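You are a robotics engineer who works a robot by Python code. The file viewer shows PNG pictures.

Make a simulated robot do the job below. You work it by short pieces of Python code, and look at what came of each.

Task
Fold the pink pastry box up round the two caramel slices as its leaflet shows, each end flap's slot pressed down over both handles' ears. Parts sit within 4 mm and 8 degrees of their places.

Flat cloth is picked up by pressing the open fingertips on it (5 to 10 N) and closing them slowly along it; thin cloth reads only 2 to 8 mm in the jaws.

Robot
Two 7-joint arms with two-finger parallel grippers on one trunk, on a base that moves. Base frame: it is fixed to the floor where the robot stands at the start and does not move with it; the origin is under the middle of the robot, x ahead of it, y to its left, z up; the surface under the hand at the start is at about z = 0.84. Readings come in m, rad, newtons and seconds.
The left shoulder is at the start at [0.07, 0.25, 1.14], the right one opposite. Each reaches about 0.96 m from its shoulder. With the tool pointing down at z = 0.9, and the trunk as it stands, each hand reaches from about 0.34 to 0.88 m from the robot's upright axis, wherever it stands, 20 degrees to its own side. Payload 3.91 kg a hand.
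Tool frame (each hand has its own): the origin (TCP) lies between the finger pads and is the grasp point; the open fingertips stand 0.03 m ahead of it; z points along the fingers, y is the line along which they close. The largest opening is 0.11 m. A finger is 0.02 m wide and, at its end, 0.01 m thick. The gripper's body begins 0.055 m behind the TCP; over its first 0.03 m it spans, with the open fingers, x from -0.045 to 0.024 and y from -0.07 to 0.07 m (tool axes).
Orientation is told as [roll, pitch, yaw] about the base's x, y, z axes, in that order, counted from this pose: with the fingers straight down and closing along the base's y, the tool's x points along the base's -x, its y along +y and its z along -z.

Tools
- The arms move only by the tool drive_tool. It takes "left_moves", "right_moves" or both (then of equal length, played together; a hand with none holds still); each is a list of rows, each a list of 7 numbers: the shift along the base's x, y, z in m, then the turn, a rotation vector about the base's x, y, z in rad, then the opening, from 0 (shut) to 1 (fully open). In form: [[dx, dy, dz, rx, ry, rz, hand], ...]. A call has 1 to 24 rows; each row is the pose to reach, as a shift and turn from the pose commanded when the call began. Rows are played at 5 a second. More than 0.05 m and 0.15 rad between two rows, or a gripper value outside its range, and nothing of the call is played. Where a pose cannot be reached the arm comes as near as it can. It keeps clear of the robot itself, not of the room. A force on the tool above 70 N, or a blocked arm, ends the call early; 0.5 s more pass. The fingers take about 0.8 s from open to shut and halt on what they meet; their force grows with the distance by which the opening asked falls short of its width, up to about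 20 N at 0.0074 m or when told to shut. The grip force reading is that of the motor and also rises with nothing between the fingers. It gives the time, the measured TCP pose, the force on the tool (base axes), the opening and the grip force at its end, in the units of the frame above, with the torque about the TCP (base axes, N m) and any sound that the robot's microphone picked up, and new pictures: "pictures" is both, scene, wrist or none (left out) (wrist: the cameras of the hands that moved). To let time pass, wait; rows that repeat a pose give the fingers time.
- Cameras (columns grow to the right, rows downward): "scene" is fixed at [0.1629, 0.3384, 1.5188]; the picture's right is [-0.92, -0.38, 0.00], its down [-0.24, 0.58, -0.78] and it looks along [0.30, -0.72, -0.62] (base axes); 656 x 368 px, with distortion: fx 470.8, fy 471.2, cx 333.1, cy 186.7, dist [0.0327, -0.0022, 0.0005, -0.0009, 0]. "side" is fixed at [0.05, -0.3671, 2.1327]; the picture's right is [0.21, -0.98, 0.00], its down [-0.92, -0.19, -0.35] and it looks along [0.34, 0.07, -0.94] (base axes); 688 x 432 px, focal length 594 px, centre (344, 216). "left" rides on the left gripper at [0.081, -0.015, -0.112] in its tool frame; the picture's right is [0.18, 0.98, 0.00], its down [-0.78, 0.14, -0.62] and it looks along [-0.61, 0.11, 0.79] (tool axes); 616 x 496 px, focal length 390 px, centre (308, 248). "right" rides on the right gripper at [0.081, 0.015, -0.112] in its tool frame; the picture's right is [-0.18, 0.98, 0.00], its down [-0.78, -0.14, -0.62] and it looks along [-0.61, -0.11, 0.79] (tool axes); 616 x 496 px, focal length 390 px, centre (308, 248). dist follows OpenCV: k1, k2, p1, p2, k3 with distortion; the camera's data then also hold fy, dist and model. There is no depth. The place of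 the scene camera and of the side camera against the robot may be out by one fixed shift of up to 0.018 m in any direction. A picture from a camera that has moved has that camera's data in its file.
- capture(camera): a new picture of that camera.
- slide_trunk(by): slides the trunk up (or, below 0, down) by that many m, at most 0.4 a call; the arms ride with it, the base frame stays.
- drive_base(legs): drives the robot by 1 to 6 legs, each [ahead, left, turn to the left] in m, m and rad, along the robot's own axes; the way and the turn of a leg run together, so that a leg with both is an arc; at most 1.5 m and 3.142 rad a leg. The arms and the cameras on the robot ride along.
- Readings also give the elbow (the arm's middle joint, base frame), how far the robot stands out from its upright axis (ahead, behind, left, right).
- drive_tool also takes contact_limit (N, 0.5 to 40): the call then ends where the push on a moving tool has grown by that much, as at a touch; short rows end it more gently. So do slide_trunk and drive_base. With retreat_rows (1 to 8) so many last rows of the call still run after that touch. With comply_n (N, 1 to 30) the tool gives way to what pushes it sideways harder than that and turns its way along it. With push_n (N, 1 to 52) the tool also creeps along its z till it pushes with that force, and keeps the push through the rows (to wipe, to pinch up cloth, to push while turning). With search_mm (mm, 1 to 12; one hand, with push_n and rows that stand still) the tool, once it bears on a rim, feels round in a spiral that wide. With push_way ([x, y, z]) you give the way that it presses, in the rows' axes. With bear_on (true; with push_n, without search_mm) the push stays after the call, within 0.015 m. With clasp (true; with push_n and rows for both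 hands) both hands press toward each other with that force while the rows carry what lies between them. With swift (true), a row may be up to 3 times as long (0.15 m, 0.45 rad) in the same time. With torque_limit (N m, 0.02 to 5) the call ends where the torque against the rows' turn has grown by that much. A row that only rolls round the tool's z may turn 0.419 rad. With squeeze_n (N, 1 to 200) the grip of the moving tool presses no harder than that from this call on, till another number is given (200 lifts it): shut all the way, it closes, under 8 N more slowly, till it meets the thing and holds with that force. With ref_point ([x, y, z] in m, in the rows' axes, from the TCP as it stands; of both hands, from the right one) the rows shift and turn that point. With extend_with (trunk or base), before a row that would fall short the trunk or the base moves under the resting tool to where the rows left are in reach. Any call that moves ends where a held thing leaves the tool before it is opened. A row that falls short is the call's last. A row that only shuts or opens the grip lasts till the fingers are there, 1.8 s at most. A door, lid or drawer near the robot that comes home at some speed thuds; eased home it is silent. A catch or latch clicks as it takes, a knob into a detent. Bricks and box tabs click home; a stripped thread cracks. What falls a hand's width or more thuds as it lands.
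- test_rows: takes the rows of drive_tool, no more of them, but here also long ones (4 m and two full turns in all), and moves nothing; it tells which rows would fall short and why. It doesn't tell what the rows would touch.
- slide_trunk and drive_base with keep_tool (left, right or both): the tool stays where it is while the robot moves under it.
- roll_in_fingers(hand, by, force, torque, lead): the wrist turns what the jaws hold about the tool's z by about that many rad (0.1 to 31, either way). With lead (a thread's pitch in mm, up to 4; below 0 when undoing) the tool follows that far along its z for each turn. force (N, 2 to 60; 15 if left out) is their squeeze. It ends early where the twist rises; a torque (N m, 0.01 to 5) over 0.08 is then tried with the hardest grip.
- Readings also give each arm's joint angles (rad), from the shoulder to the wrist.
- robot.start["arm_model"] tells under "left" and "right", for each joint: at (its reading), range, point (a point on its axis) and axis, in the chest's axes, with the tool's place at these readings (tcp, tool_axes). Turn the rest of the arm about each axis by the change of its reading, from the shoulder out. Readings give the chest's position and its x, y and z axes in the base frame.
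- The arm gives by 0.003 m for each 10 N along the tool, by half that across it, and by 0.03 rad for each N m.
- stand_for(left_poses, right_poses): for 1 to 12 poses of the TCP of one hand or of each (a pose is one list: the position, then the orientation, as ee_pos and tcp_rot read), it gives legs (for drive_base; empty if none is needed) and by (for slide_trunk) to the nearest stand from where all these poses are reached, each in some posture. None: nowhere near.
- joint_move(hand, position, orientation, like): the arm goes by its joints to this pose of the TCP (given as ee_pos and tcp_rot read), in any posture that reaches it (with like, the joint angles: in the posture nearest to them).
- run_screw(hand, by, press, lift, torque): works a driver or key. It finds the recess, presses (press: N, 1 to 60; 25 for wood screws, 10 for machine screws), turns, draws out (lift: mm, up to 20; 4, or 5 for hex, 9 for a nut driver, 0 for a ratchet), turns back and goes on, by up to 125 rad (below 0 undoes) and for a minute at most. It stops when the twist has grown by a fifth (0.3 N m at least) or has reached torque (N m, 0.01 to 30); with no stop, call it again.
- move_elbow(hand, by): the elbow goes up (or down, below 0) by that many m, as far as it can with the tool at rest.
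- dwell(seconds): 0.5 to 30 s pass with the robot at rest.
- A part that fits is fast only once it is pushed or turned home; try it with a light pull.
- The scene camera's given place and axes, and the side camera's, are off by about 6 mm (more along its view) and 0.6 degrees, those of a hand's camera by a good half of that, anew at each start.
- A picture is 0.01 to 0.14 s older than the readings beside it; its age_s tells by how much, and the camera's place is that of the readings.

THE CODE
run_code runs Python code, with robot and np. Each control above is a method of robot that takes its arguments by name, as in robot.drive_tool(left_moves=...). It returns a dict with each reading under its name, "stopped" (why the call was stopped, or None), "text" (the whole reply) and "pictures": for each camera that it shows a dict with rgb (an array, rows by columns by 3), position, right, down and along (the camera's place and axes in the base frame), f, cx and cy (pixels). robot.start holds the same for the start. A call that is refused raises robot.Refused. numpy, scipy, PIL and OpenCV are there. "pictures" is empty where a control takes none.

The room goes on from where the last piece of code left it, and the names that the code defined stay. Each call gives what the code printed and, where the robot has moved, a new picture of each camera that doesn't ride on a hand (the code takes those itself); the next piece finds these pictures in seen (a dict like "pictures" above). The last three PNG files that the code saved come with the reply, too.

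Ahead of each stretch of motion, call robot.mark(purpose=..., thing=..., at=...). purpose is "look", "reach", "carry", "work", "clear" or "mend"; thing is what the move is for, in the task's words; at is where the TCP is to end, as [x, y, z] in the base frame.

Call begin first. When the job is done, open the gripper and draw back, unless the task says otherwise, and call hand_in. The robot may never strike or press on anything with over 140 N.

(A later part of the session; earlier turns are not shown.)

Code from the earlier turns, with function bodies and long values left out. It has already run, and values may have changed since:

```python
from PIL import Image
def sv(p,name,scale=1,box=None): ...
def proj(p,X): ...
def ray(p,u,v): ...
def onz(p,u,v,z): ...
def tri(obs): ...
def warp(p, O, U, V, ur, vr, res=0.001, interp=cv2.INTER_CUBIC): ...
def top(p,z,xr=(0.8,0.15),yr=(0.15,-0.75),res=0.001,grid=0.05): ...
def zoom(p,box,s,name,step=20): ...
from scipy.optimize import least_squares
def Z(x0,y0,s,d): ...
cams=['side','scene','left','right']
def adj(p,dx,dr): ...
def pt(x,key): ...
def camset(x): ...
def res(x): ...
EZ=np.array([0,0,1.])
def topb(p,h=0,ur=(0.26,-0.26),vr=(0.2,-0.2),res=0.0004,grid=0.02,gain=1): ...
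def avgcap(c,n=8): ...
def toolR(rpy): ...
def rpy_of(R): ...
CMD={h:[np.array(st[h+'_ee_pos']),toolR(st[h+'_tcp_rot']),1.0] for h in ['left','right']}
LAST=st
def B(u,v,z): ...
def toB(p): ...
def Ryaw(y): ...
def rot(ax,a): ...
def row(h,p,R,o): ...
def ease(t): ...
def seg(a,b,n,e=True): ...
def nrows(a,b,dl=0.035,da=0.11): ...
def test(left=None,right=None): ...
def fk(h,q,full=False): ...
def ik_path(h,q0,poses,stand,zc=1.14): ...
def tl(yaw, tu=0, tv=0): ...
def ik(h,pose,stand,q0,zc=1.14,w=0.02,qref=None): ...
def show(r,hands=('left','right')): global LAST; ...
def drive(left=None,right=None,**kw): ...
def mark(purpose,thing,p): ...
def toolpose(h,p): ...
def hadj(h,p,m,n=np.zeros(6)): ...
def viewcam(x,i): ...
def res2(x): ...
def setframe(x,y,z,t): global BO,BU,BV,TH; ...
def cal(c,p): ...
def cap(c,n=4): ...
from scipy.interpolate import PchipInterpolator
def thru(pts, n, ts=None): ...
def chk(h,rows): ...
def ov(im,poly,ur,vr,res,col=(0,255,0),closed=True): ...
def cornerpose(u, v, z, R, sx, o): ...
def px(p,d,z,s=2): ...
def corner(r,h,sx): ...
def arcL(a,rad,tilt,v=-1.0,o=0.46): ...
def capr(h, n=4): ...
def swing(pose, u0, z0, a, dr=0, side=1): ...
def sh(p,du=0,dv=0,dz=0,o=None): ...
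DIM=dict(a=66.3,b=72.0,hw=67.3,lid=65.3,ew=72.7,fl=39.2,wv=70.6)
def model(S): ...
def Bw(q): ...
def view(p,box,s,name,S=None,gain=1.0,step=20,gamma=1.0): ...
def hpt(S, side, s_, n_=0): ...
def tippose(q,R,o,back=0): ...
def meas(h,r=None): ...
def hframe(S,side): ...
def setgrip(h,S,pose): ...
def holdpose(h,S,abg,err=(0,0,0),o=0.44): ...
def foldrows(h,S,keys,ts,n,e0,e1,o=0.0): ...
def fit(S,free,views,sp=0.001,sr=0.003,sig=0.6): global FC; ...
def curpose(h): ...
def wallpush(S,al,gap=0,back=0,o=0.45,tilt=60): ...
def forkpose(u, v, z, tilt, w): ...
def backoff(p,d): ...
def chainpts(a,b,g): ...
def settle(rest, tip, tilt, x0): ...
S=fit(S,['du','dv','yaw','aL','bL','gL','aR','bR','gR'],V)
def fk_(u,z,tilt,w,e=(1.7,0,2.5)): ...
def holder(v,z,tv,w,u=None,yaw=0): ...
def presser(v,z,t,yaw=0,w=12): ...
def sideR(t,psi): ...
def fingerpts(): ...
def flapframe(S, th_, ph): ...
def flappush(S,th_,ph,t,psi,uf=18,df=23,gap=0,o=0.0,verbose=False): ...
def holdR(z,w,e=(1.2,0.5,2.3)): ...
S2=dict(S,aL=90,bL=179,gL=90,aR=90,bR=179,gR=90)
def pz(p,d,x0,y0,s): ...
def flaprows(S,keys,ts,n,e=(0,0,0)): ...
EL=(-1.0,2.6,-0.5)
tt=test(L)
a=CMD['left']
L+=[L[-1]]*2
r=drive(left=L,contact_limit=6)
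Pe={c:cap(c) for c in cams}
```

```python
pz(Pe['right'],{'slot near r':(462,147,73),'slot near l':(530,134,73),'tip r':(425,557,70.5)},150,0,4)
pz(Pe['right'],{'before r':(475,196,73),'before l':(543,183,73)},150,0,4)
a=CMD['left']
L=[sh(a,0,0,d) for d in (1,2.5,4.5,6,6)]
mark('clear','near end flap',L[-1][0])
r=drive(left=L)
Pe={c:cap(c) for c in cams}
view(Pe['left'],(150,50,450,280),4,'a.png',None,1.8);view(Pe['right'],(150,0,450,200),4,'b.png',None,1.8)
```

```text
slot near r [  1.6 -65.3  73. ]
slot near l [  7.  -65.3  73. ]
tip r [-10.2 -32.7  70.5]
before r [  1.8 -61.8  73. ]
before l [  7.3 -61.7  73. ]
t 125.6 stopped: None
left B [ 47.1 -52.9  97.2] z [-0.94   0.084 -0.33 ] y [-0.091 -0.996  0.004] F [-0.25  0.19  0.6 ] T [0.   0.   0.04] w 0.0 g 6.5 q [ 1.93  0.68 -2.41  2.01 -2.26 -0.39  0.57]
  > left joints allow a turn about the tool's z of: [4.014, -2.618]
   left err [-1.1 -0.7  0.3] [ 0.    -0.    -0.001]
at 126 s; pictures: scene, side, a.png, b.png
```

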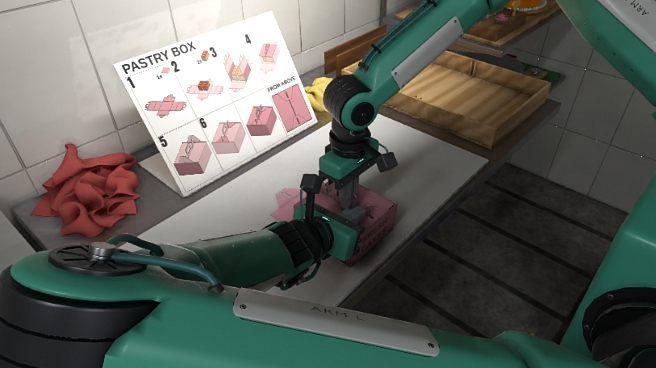

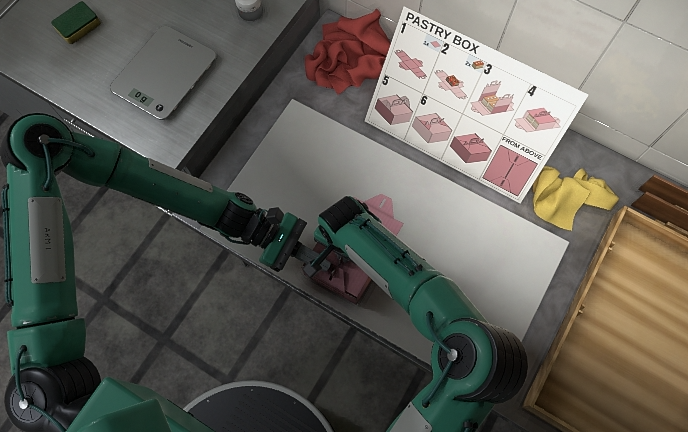

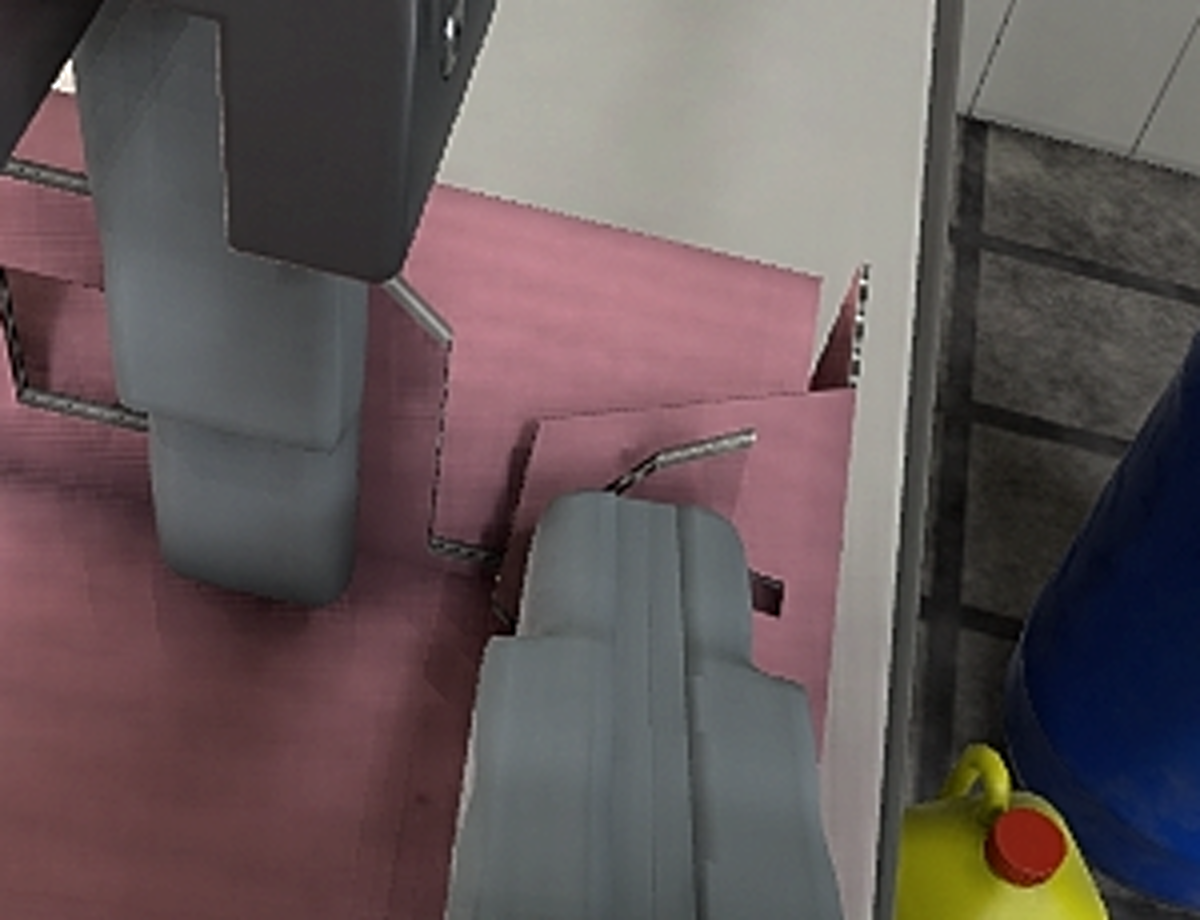

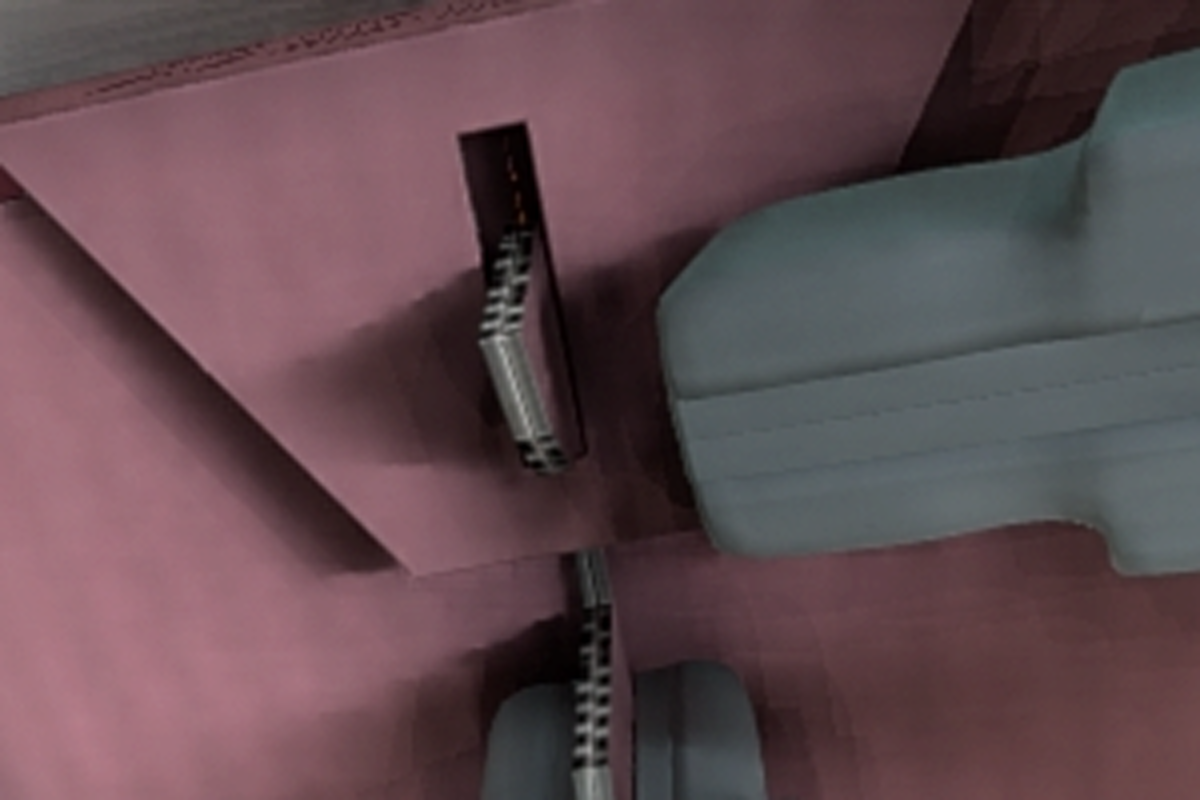

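```python
def fit2(S,free,views,sp=0.003,sr=0.006,sig=0.4,extra=None):
    hv=[i for i,(p,o) in enumerate(views) if abs(p['f']-390)<1];nf=len(free)
    def mk(x):
        T=dict(S);T.update(zip(free,x[:nf]))
        if 'zH' in T:
            for n,su in (('L',1),('R',-1)):
                tu=su*T.get('uH',0)+0.75;tz=T['zH'];d=np.array([tu-66.3,tz]);Ld=np.linalg.norm(d)
                c=np.arccos((DIM['hw']**2+Ld**2-DIM['lid']**2)/(2*DIM['hw']*Ld));al=np.arctan2(d[1],d[0])-c
                e=d-DIM['hw']*np.array([np.cos(al),np.sin(al)]);T['a'+n]=np.degrees(al);T['b'+n]=np.degrees(np.arctan2(e[1],e[0]))%360
        return T
    def cam(x,i):
        if i not in hv: return views[i][0]
        n=x[nf+6*hv.index(i):nf+6*hv.index(i)+6];return adj(views[i][0],n[:3]*sp,n[3:]*sr)
    def f(x):
        pts=model(mk(x))[0];r=[]
        for i,(p,o) in enumerate(views):
            q=cam(x,i)
            for k,uv in o.items(): r+=list((proj(q,Bw(pts[k]))-uv)/sig)
        return np.array(r+list((x[:nf]-np.array([S[k] for k in free]))*0.02)+list(x[nf:]))
    s=least_squares(f,np.r_[[S[k] for k in free],np.zeros(6*len(hv))]);T=mk(s.x)
    sd=np.sqrt(np.diag(np.linalg.inv(s.jac.T@s.jac)))
    print('rms %.2f'%(sig*np.sqrt(np.mean(s.fun[:-len(s.x)]**2))),{k:'%.1f+-%.1f'%(T[k],e) for k,e in zip(free,sd)},s.x[nf:].round(1))
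    global FC
    FC=[cam(s.x,i) for i in range(len(views))]
    return T
S3=dict(S2,zH=67.5,uH=0,gL=90,gR=90,eN=90,fN=180)
pl=adj(Pe['left'],-0.0055*EZ,np.zeros(3))
rc={('ear',-1,-1):(481,342),('ear',1,-1):(521,335),('ch',-1,-1):(573,769),('ch',1,-1):(607,765)}
print('pressed, 2.3 N')
T=fit2(S3,['zH','eN','fN'],[(pl,Z(150,50,4,{('ft',-1,-1):(494,421),('ft',1,-1):(444,603),('fb',-1,-1):(833,346),('ew',-1,-1):(843,222),('w',-1,-1):(833,243),('ear',1,-1):(765,397),('ch',1,-1):(451,295),('hroot',1,-1):(432,514),('hole0',1,1):(14,355)})),
   (Pe['right'],Z(150,0,4,{('ft',-1,-1):(430,593),('s0',-1,-1):(475,196),('s0',1,-1):(543,183),('s1',-1,-1):(542,494),('s1',1,-1):(600,485),('fb',-1,-1):(0,195),**rc}))])
print('after the stop')
T=fit2(S3,['zH','eN','fN'],[(pl,Z(150,50,4,{('ft',-1,-1):(529,430),('ft',1,-1):(484,614),('fb',-1,-1):(863,352),('ew',-1,-1):(876,231),('w',-1,-1):(835,245),('ear',1,-1):(771,399),('ch',1,-1):(458,298),('hroot',1,-1):(440,512),('hole0',1,1):(20,358)})),
   (Pe['right'],Z(150,0,4,{('ft',-1,-1):(425,557),('s0',-1,-1):(462,147),('s0',1,-1):(530,134),('s1',1,-1):(591,446),**rc}))])
print('now')
T=fit2(S3,['zH','eN','fN'],[(Pe['left'],Z(150,50,4,{('ft',-1,-1):(539,421),('ft',1,-1):(492,607),('fb',-1,-1):(853,388),('ew',-1,-1):(866,267),('w',-1,-1):(822,279),('ear',1,-1):(755,441),('ch',1,-1):(448,341),('hroot',1,-1):(431,549),('hole0',1,1):(21,401)})),
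   (Pe['right'],Z(150,0,4,{('ft',-1,-1):(416,576),('s0',-1,-1):(458,134),('s0',1,-1):(527,121),('s1',1,-1):(586,455),**rc}))])
view(FC[0],(0,0,616,330),2,'a.png',T,1.6)
```

```text
pressed, 2.3 N
rms 0.98 {'zH': '68.4+-0.3', 'eN': '90.3+-0.1', 'fN': '182.0+-0.4'} [-0.  -0.3  0.6  1.4 -1.1 -0.2 -0.5 -0.1  0.3  1.  -1.3  0.7]
after the stop
rms 0.89 {'zH': '67.9+-0.4', 'eN': '87.5+-0.1', 'fN': '182.5+-0.5'} [ 0.3 -0.2  0.4  0.9 -0.7 -0.3 -0.4 -0.3  0.   1.8 -1.1  0.7]
now
rms 0.94 {'zH': '68.4+-0.4', 'eN': '86.8+-0.1', 'fN': '170.4+-0.6'} [ 0.  -0.5  0.4  0.6 -1.2 -0.6 -0.4 -0.1  0.1  1.1 -1.4  0.5]
at 126 s; pictures: a.png
```

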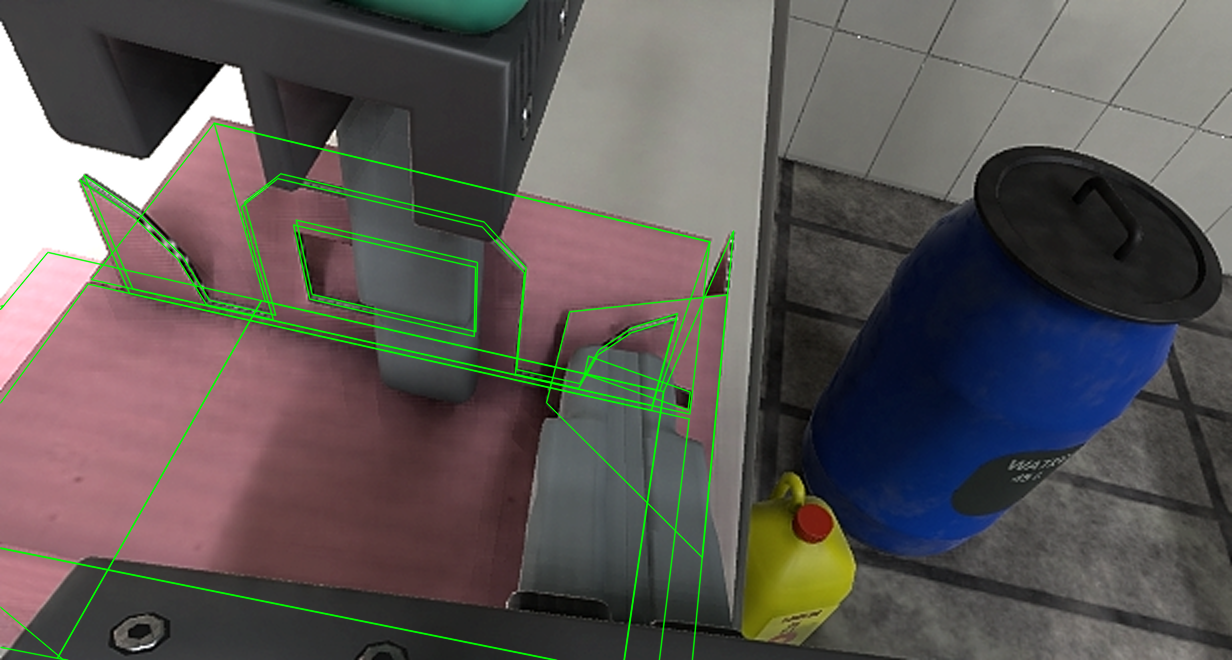

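```python
a=CMD['left']
L=[sh(a,0,dv,dz) for dv,dz in ((1,-1.2),(2.3,-2.6),(3.6,-4),(4.6,-5.2),(5,-5.8))]
mark('work','near end flap, slot over both ears',L[-1][0])
r=drive(left=L)
r=drive(left=[L[-1]]*8,push_n=12,push_way=[0,0,-1])
Pe={c:cap(c) for c in cams}
view(Pe['left'],(150,50,450,280),4,'a.png',None,1.8);view(Pe['right'],(150,0,450,200),4,'b.png',None,1.8)
```

```text
t 126.9 stopped: None
left B [ 45.9 -48.1  91.6] z [-0.94   0.084 -0.33 ] y [-0.091 -0.996  0.004] F [-0.09  0.03  1.  ] T [ 0.003 -0.022 -0.01 ] w 0.0 g 6.8 q [ 1.92  0.67 -2.41  2.   -2.26 -0.4   0.57]
  > left joints allow a turn about the tool's z of: [4.014, -2.618]
   left err [-2.2 -0.9  0.5] [ 0.    -0.    -0.001]
t 128.7 stopped: None
left B [ 45.9 -47.5  88.7] z [-0.94   0.088 -0.329] y [-0.093 -0.996 -0.001] F [ 0.83  0.56 12.  ] T [-0.021 -0.278  0.06 ] w 0.0 g 6.8 q [ 1.9   0.67 -2.4   1.99 -2.26 -0.4   0.56]
  > left_mean force: [0.75, -0.19, 9.17]
  > right_mean force: [-0.13, 0.13, -0.04]
  > left joints allow a turn about the tool's z of: [4.014, -2.618]
   left err [-2.2 -0.2 -2.4] [-0.004 -0.001  0.001]
at 129 s; pictures: scene, side, a.png, b.png
```

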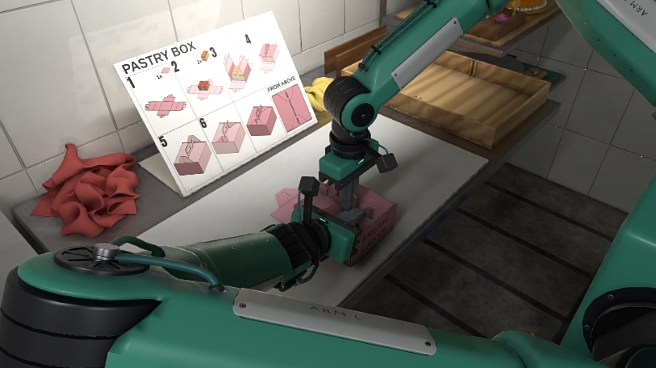

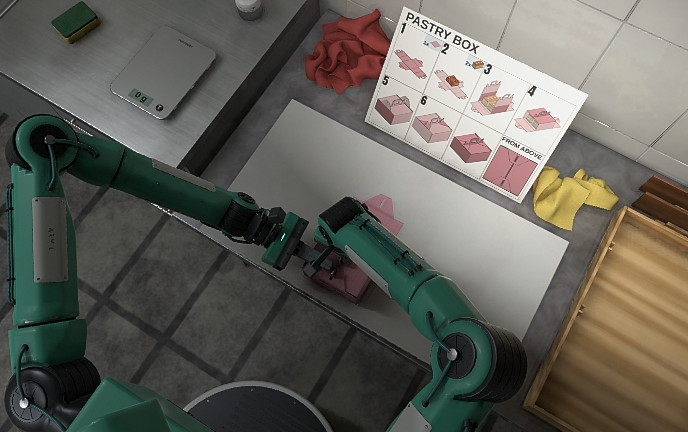

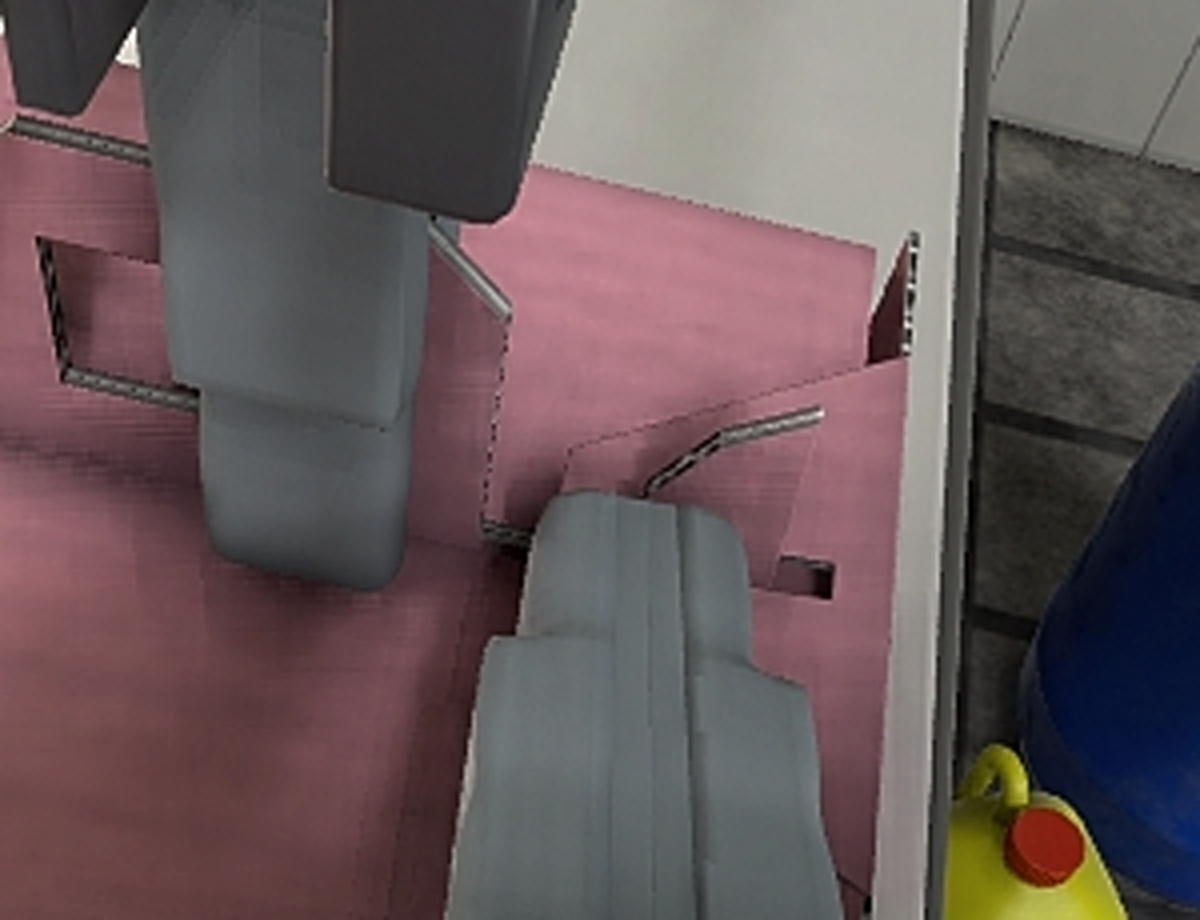

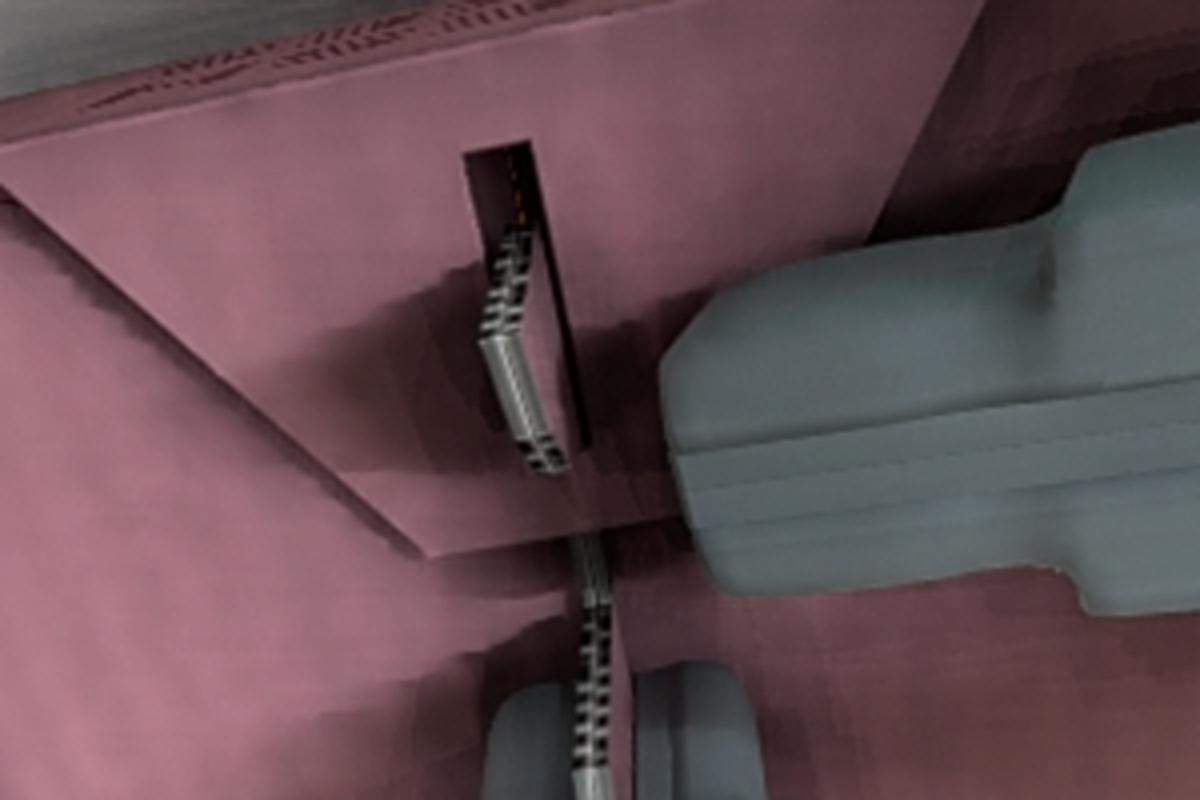

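```python
import inspect
Pe={c:cap(c,8) for c in ['left','right','scene','side']}
def grid(ims,name,cols=2):
    ims=[Image.open(i) if isinstance(i,str) else i for i in ims]
    w=max(i.width for i in ims);h=max(i.height for i in ims)
    W=Image.new('RGB',(w*cols,h*((len(ims)+cols-1)//cols)))
    for k,i in enumerate(ims): W.paste(i,((k%cols)*w,(k//cols)*h))
    W.save(name)
view(Pe['left'],(0,0,616,496),2,'l.png',None,1.5)
view(Pe['right'],(0,0,616,496),2,'r.png',None,1.5)
view(Pe['scene'],(0,0,656,368),2,'s.png',None,1.0)
```

```text
at 129 s; pictures: l.png, r.png, s.png
```

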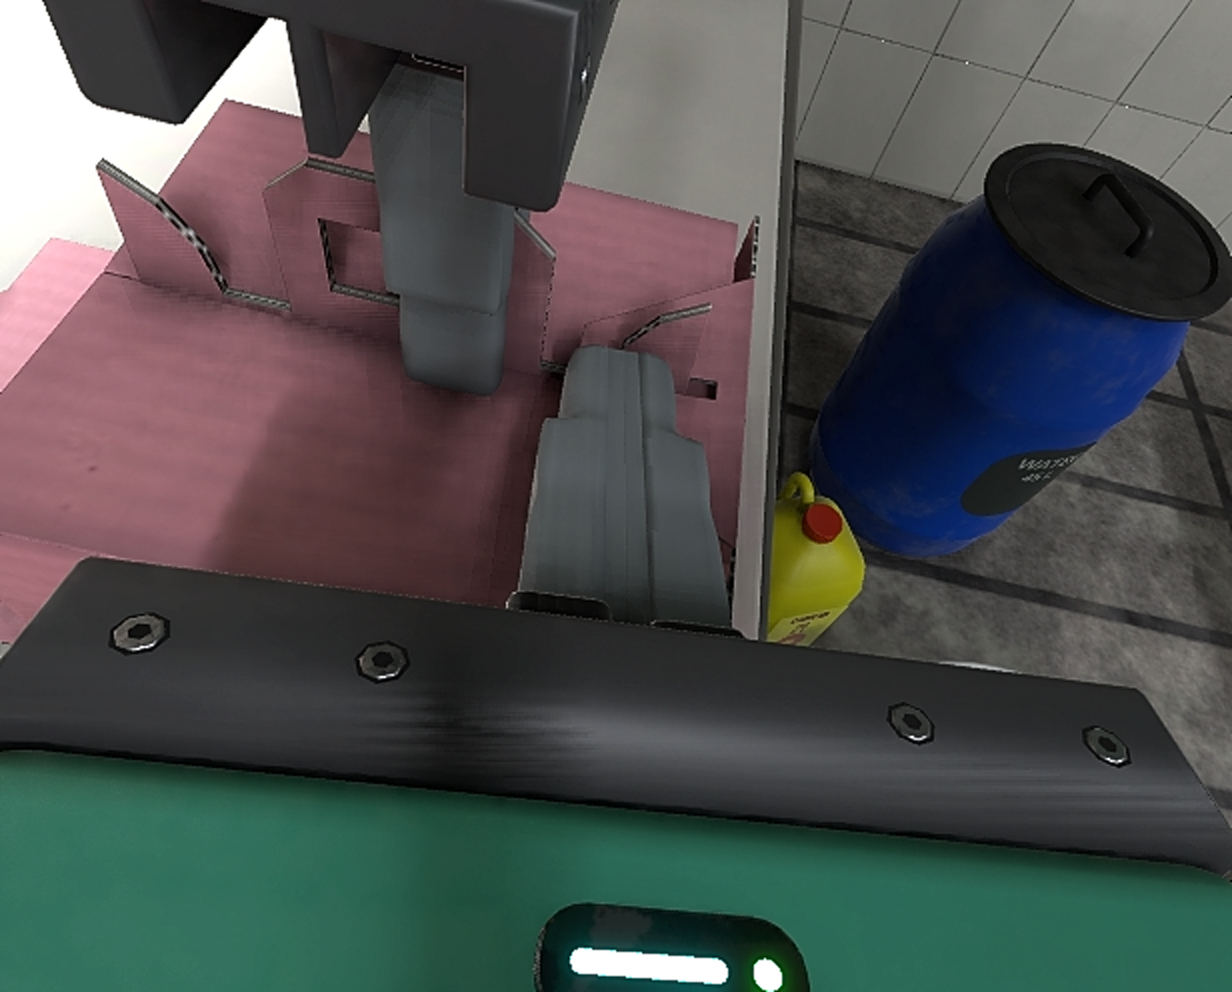

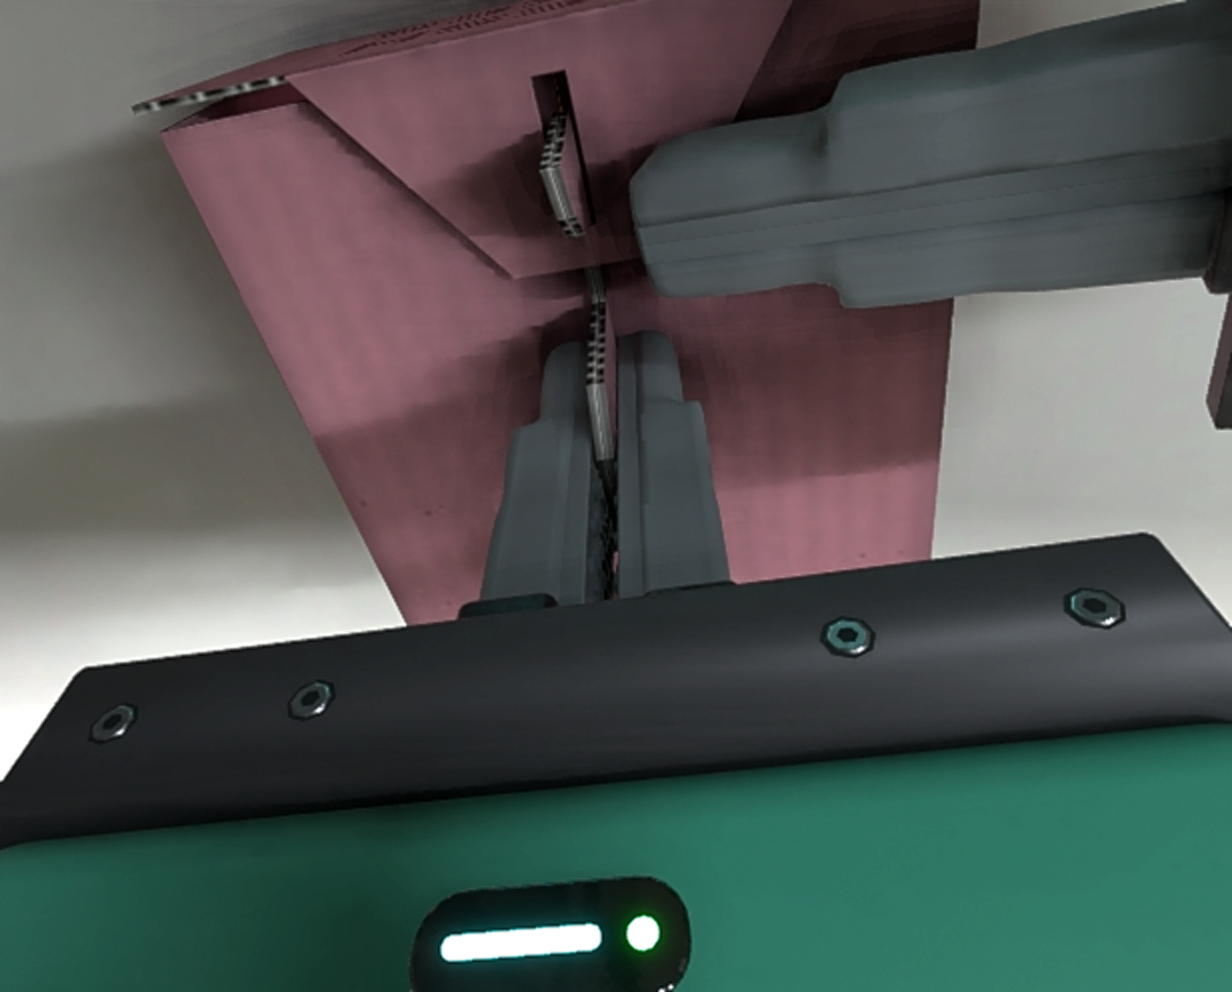

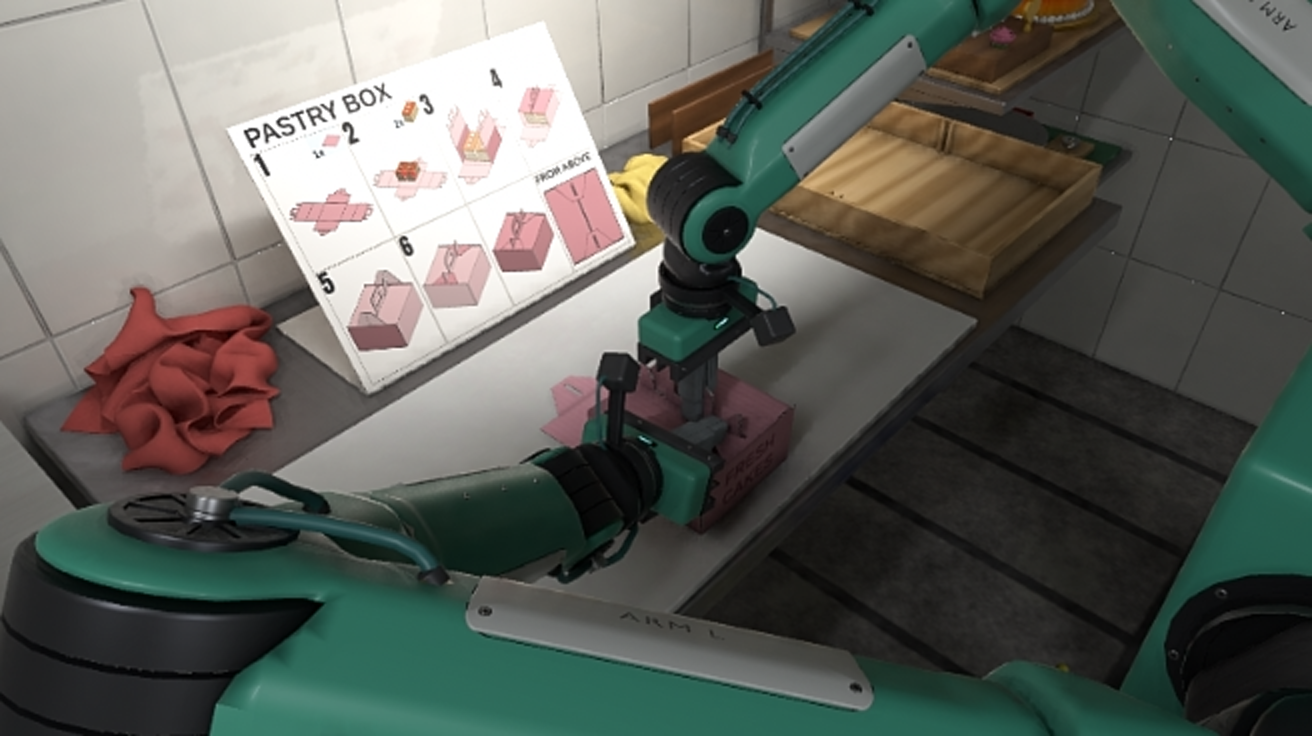

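```python
ps=avgcap('scene',24)
view(ps,(150,60,330,200),7,'s.png',None,1.0,gamma=1.6)
view(Pe['left'],(220,90,420,250),6,'l.png',None,1.8)
view(Pe['right'],(200,0,400,180),6,'r.png',None,1.8)
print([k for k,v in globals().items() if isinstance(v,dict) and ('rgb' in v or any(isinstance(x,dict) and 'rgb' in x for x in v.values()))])
```

```text
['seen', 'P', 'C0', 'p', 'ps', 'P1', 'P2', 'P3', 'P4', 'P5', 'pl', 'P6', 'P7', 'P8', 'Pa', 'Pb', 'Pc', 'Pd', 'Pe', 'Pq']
at 129 s; pictures: s.png, l.png, r.png
```

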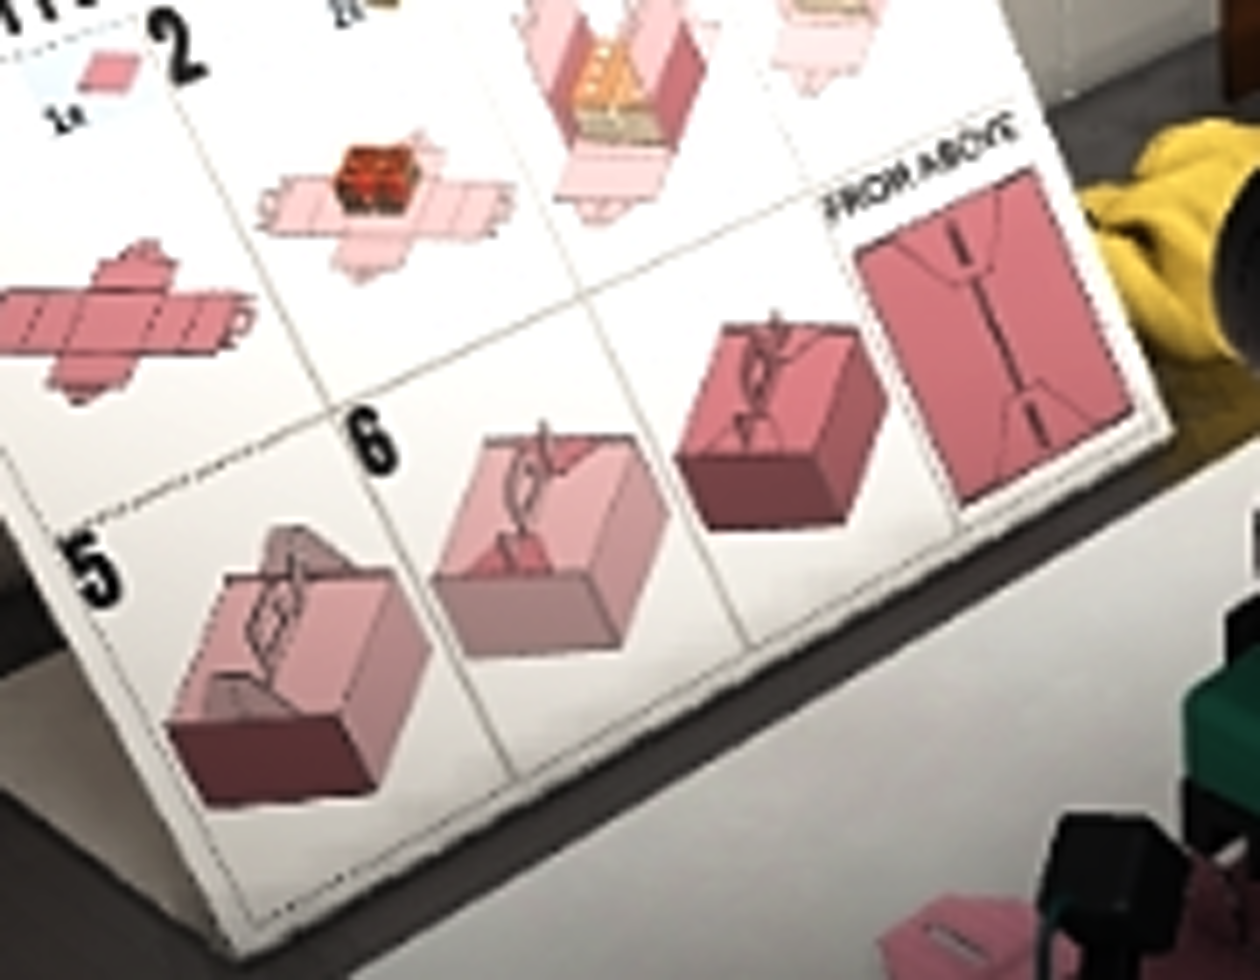

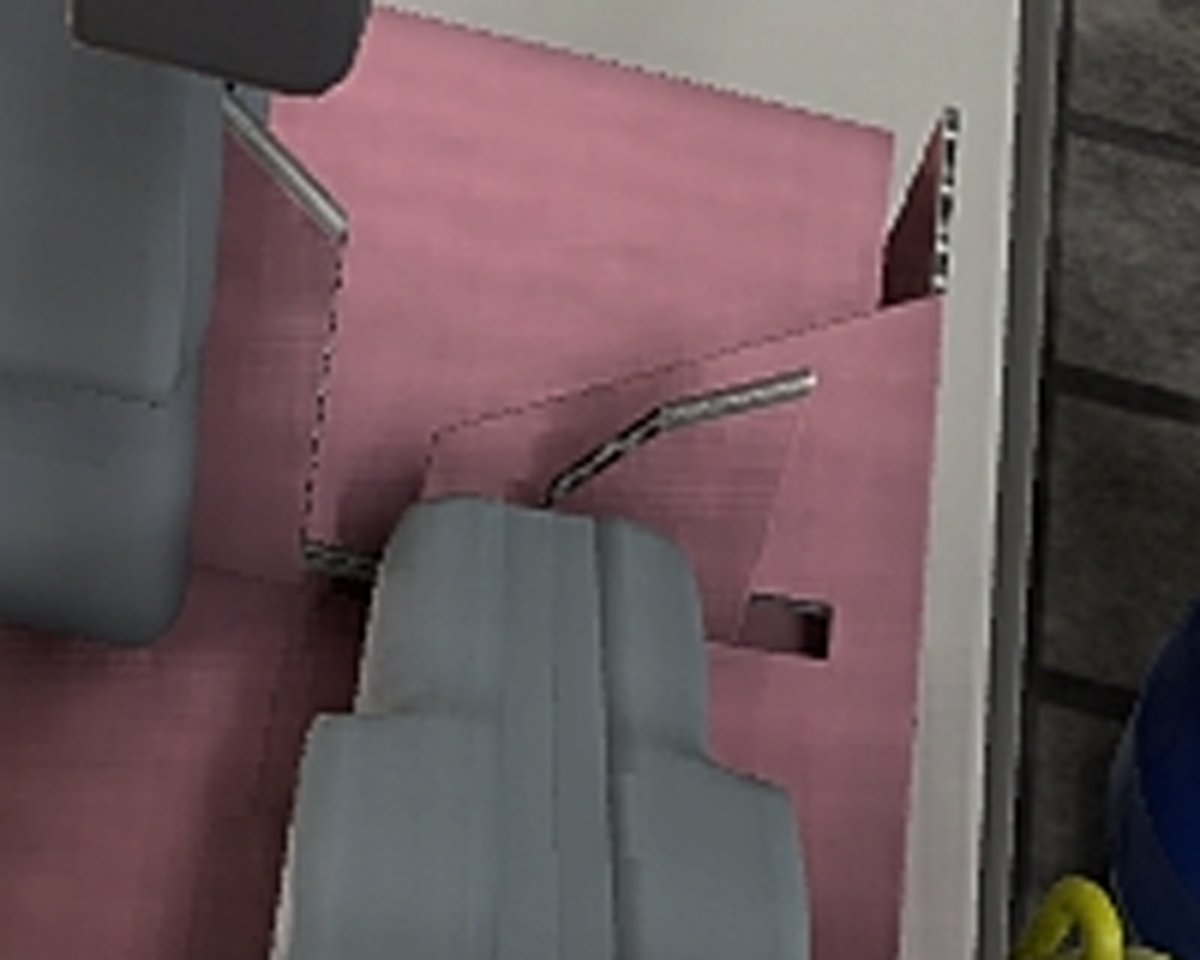

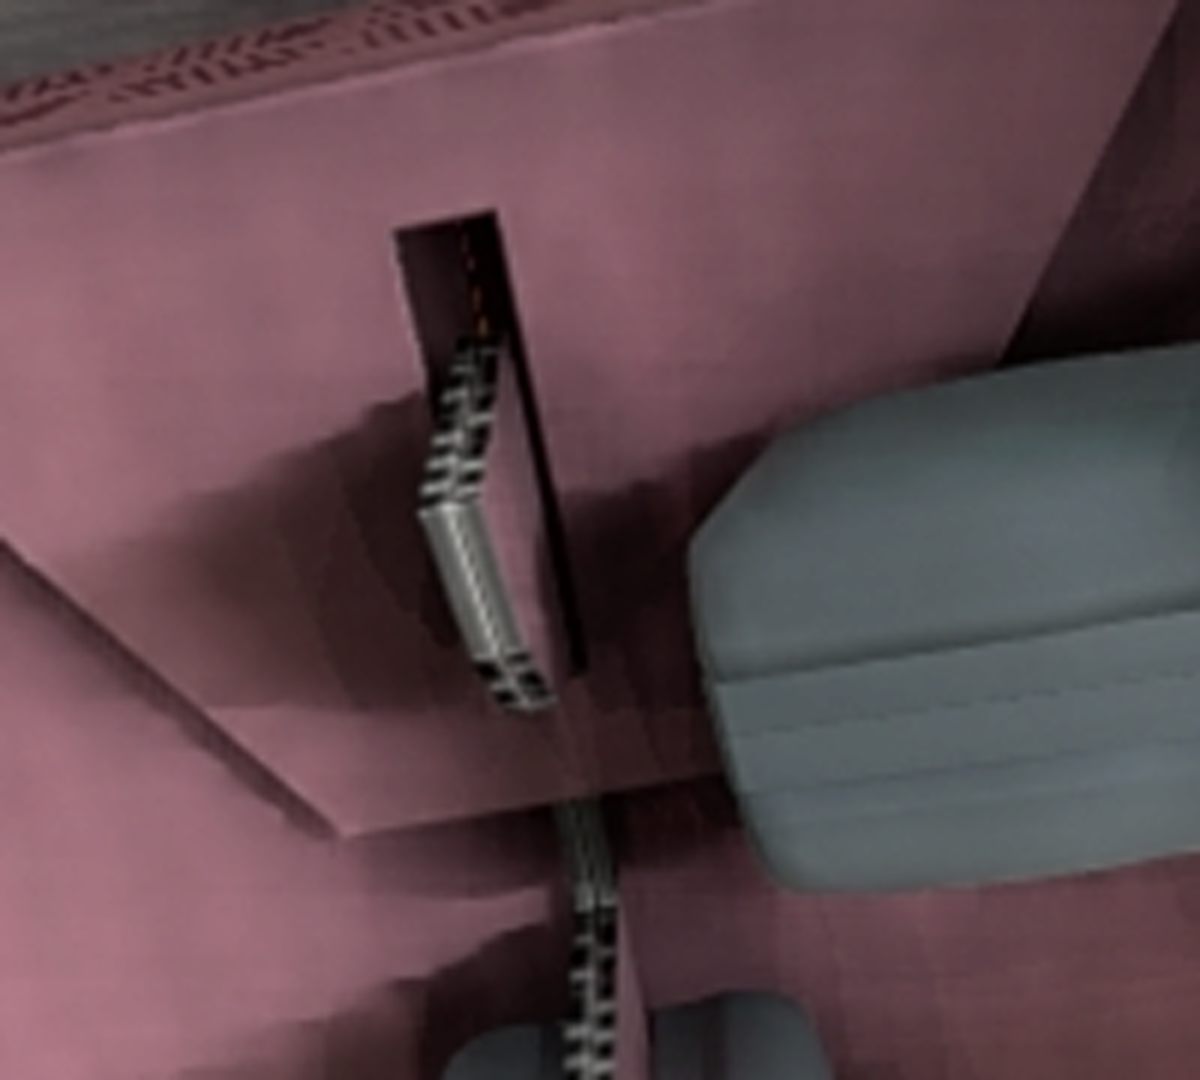

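```python
print(list(robot.start.keys()))
print(list(LAST.keys()))
print(robot.start['text'][:1500])
print(toB(LAST['right_ee_pos']),toB(CMD['right'][0]),toB(LAST['left_ee_pos']))
for k in ['P','P1','P2','P3','P4','P5','P6','P7','P8','Pa','Pb','Pc','Pd','Pq']:
    print(k,list(globals()[k].keys()))
S4=dict(S3);S4.update(eN=87.5,fN=182.5,aL=90,aR=90,bL=180,bR=180)
view(Pe['left'],(20,30,420,330),3,'l.png',S4,1.8)
view(Pe['right'],(50,0,500,330),3,'r.png',S4,1.8)
```

```text
['stopped', 'text', 'time', 'left_ee_pos', 'left_tcp_rot', 'left_contact_force', 'left_wrist_torque', 'left_grip_width', 'left_finger_force', 'left_joint angles', 'left_elbow', 'right_ee_pos', 'right_tcp_rot', 'right_contact_force', 'right_wrist_torque', 'right_grip_width', 'right_finger_force', 'right_joint angles', 'right_elbow', 'trunk travel left (down, up)', 'robot x, y, heading', 'stands out', 'chest position', 'chest axes', 'pictures', 'arm_model']
['stopped', 'text', 'time', 'left_ee_pos', 'left_tcp_rot', 'left_contact_force', 'left_mean force', 'left_wrist_torque', 'left_grip_width', 'left_finger_force', 'left_joint angles', 'left_elbow', 'right_ee_pos', 'right_tcp_rot', 'right_contact_force', 'right_mean force', 'right_wrist_torque', 'right_grip_width', 'right_finger_force', 'right_joint angles', 'right_elbow', "left joints allow a turn about the tool's z of", 'trunk travel left (down, up)', 'robot x, y, heading', 'stands out', 'chest position', 'chest axes', 'pictures']
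time: 0.0
left_ee_pos: [0.4985, -0.0522, 1.1736]
left_tcp_rot: [0.003, 0.0, 0.0]
left_contact_force: [0.7, -0.2, 0.0]
left_wrist_torque: [-0.04, -0.01, 0.0]
left_grip_width: 0.1101
left_finger_force: 0.0
left_joint angles: [1.785, 0.155, -1.23, 1.597, -1.337, 1.93, -1.621]
left_elbow: [0.4586, 0.2918, 1.2309]
right_ee_pos: [0.4352, -0.4585, 1.1923]
right_tcp_rot: [0.002, 0.001, 0.0]
right_contact_force: [0.7, 0.2, 0.1]
right_wrist_torque: [-0.01, -0.02, 0.02]
right_grip_width: 0.1103
right_finger_force: 0.1
right_joint angles: [-0.007, 2.084, 0.309, 1.895, 2.15, -1.658, 0.435]
right_elbow: [0.0912, -0.5947, 1.3437]
trunk travel left (down, up): [-0.575, 0.365]
robot x, y, heading: [-0.0031, 0.0, -0.005]
stands out: [0.547, 0.29, 0.362, 0.683]
chest position: [0.0037, -0.0025, 1.14]
chest axes: [[1.0, 0.0, -0.0032], [0.0, 1.0, 0.0017], [0.0032, -0.0017, 1.0]]
[ 5.3009 -8.3079 96.1769] [  7.0083  -9.0245 100.6   ] [ 45.9457 -47.4897  88.6769]
P ['scene', 'side', 'left', 'right']
P1 ['side', 'scene', 'left', 'right']
P2 ['right']
P3 ['left', 'right']
P4 ['left', 'right']
P5 ['left', 'right']
P6 ['left', 'right']
P7 ['side', 'scene', 'left', 'right']
P8 ['left']
Pa ['side', 'scene', 'left', 'right']
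Pb ['side', 'scene', 'left', 'right']
Pc ['left', 'right']
Pd ['side', 'scene', 'left', 'right']
Pq ['position', 'right', 'down', 'along', 'f', 'cx', 'cy', 'age_s', 'rgb']
at 129 s; pictures: l.png, r.png
```

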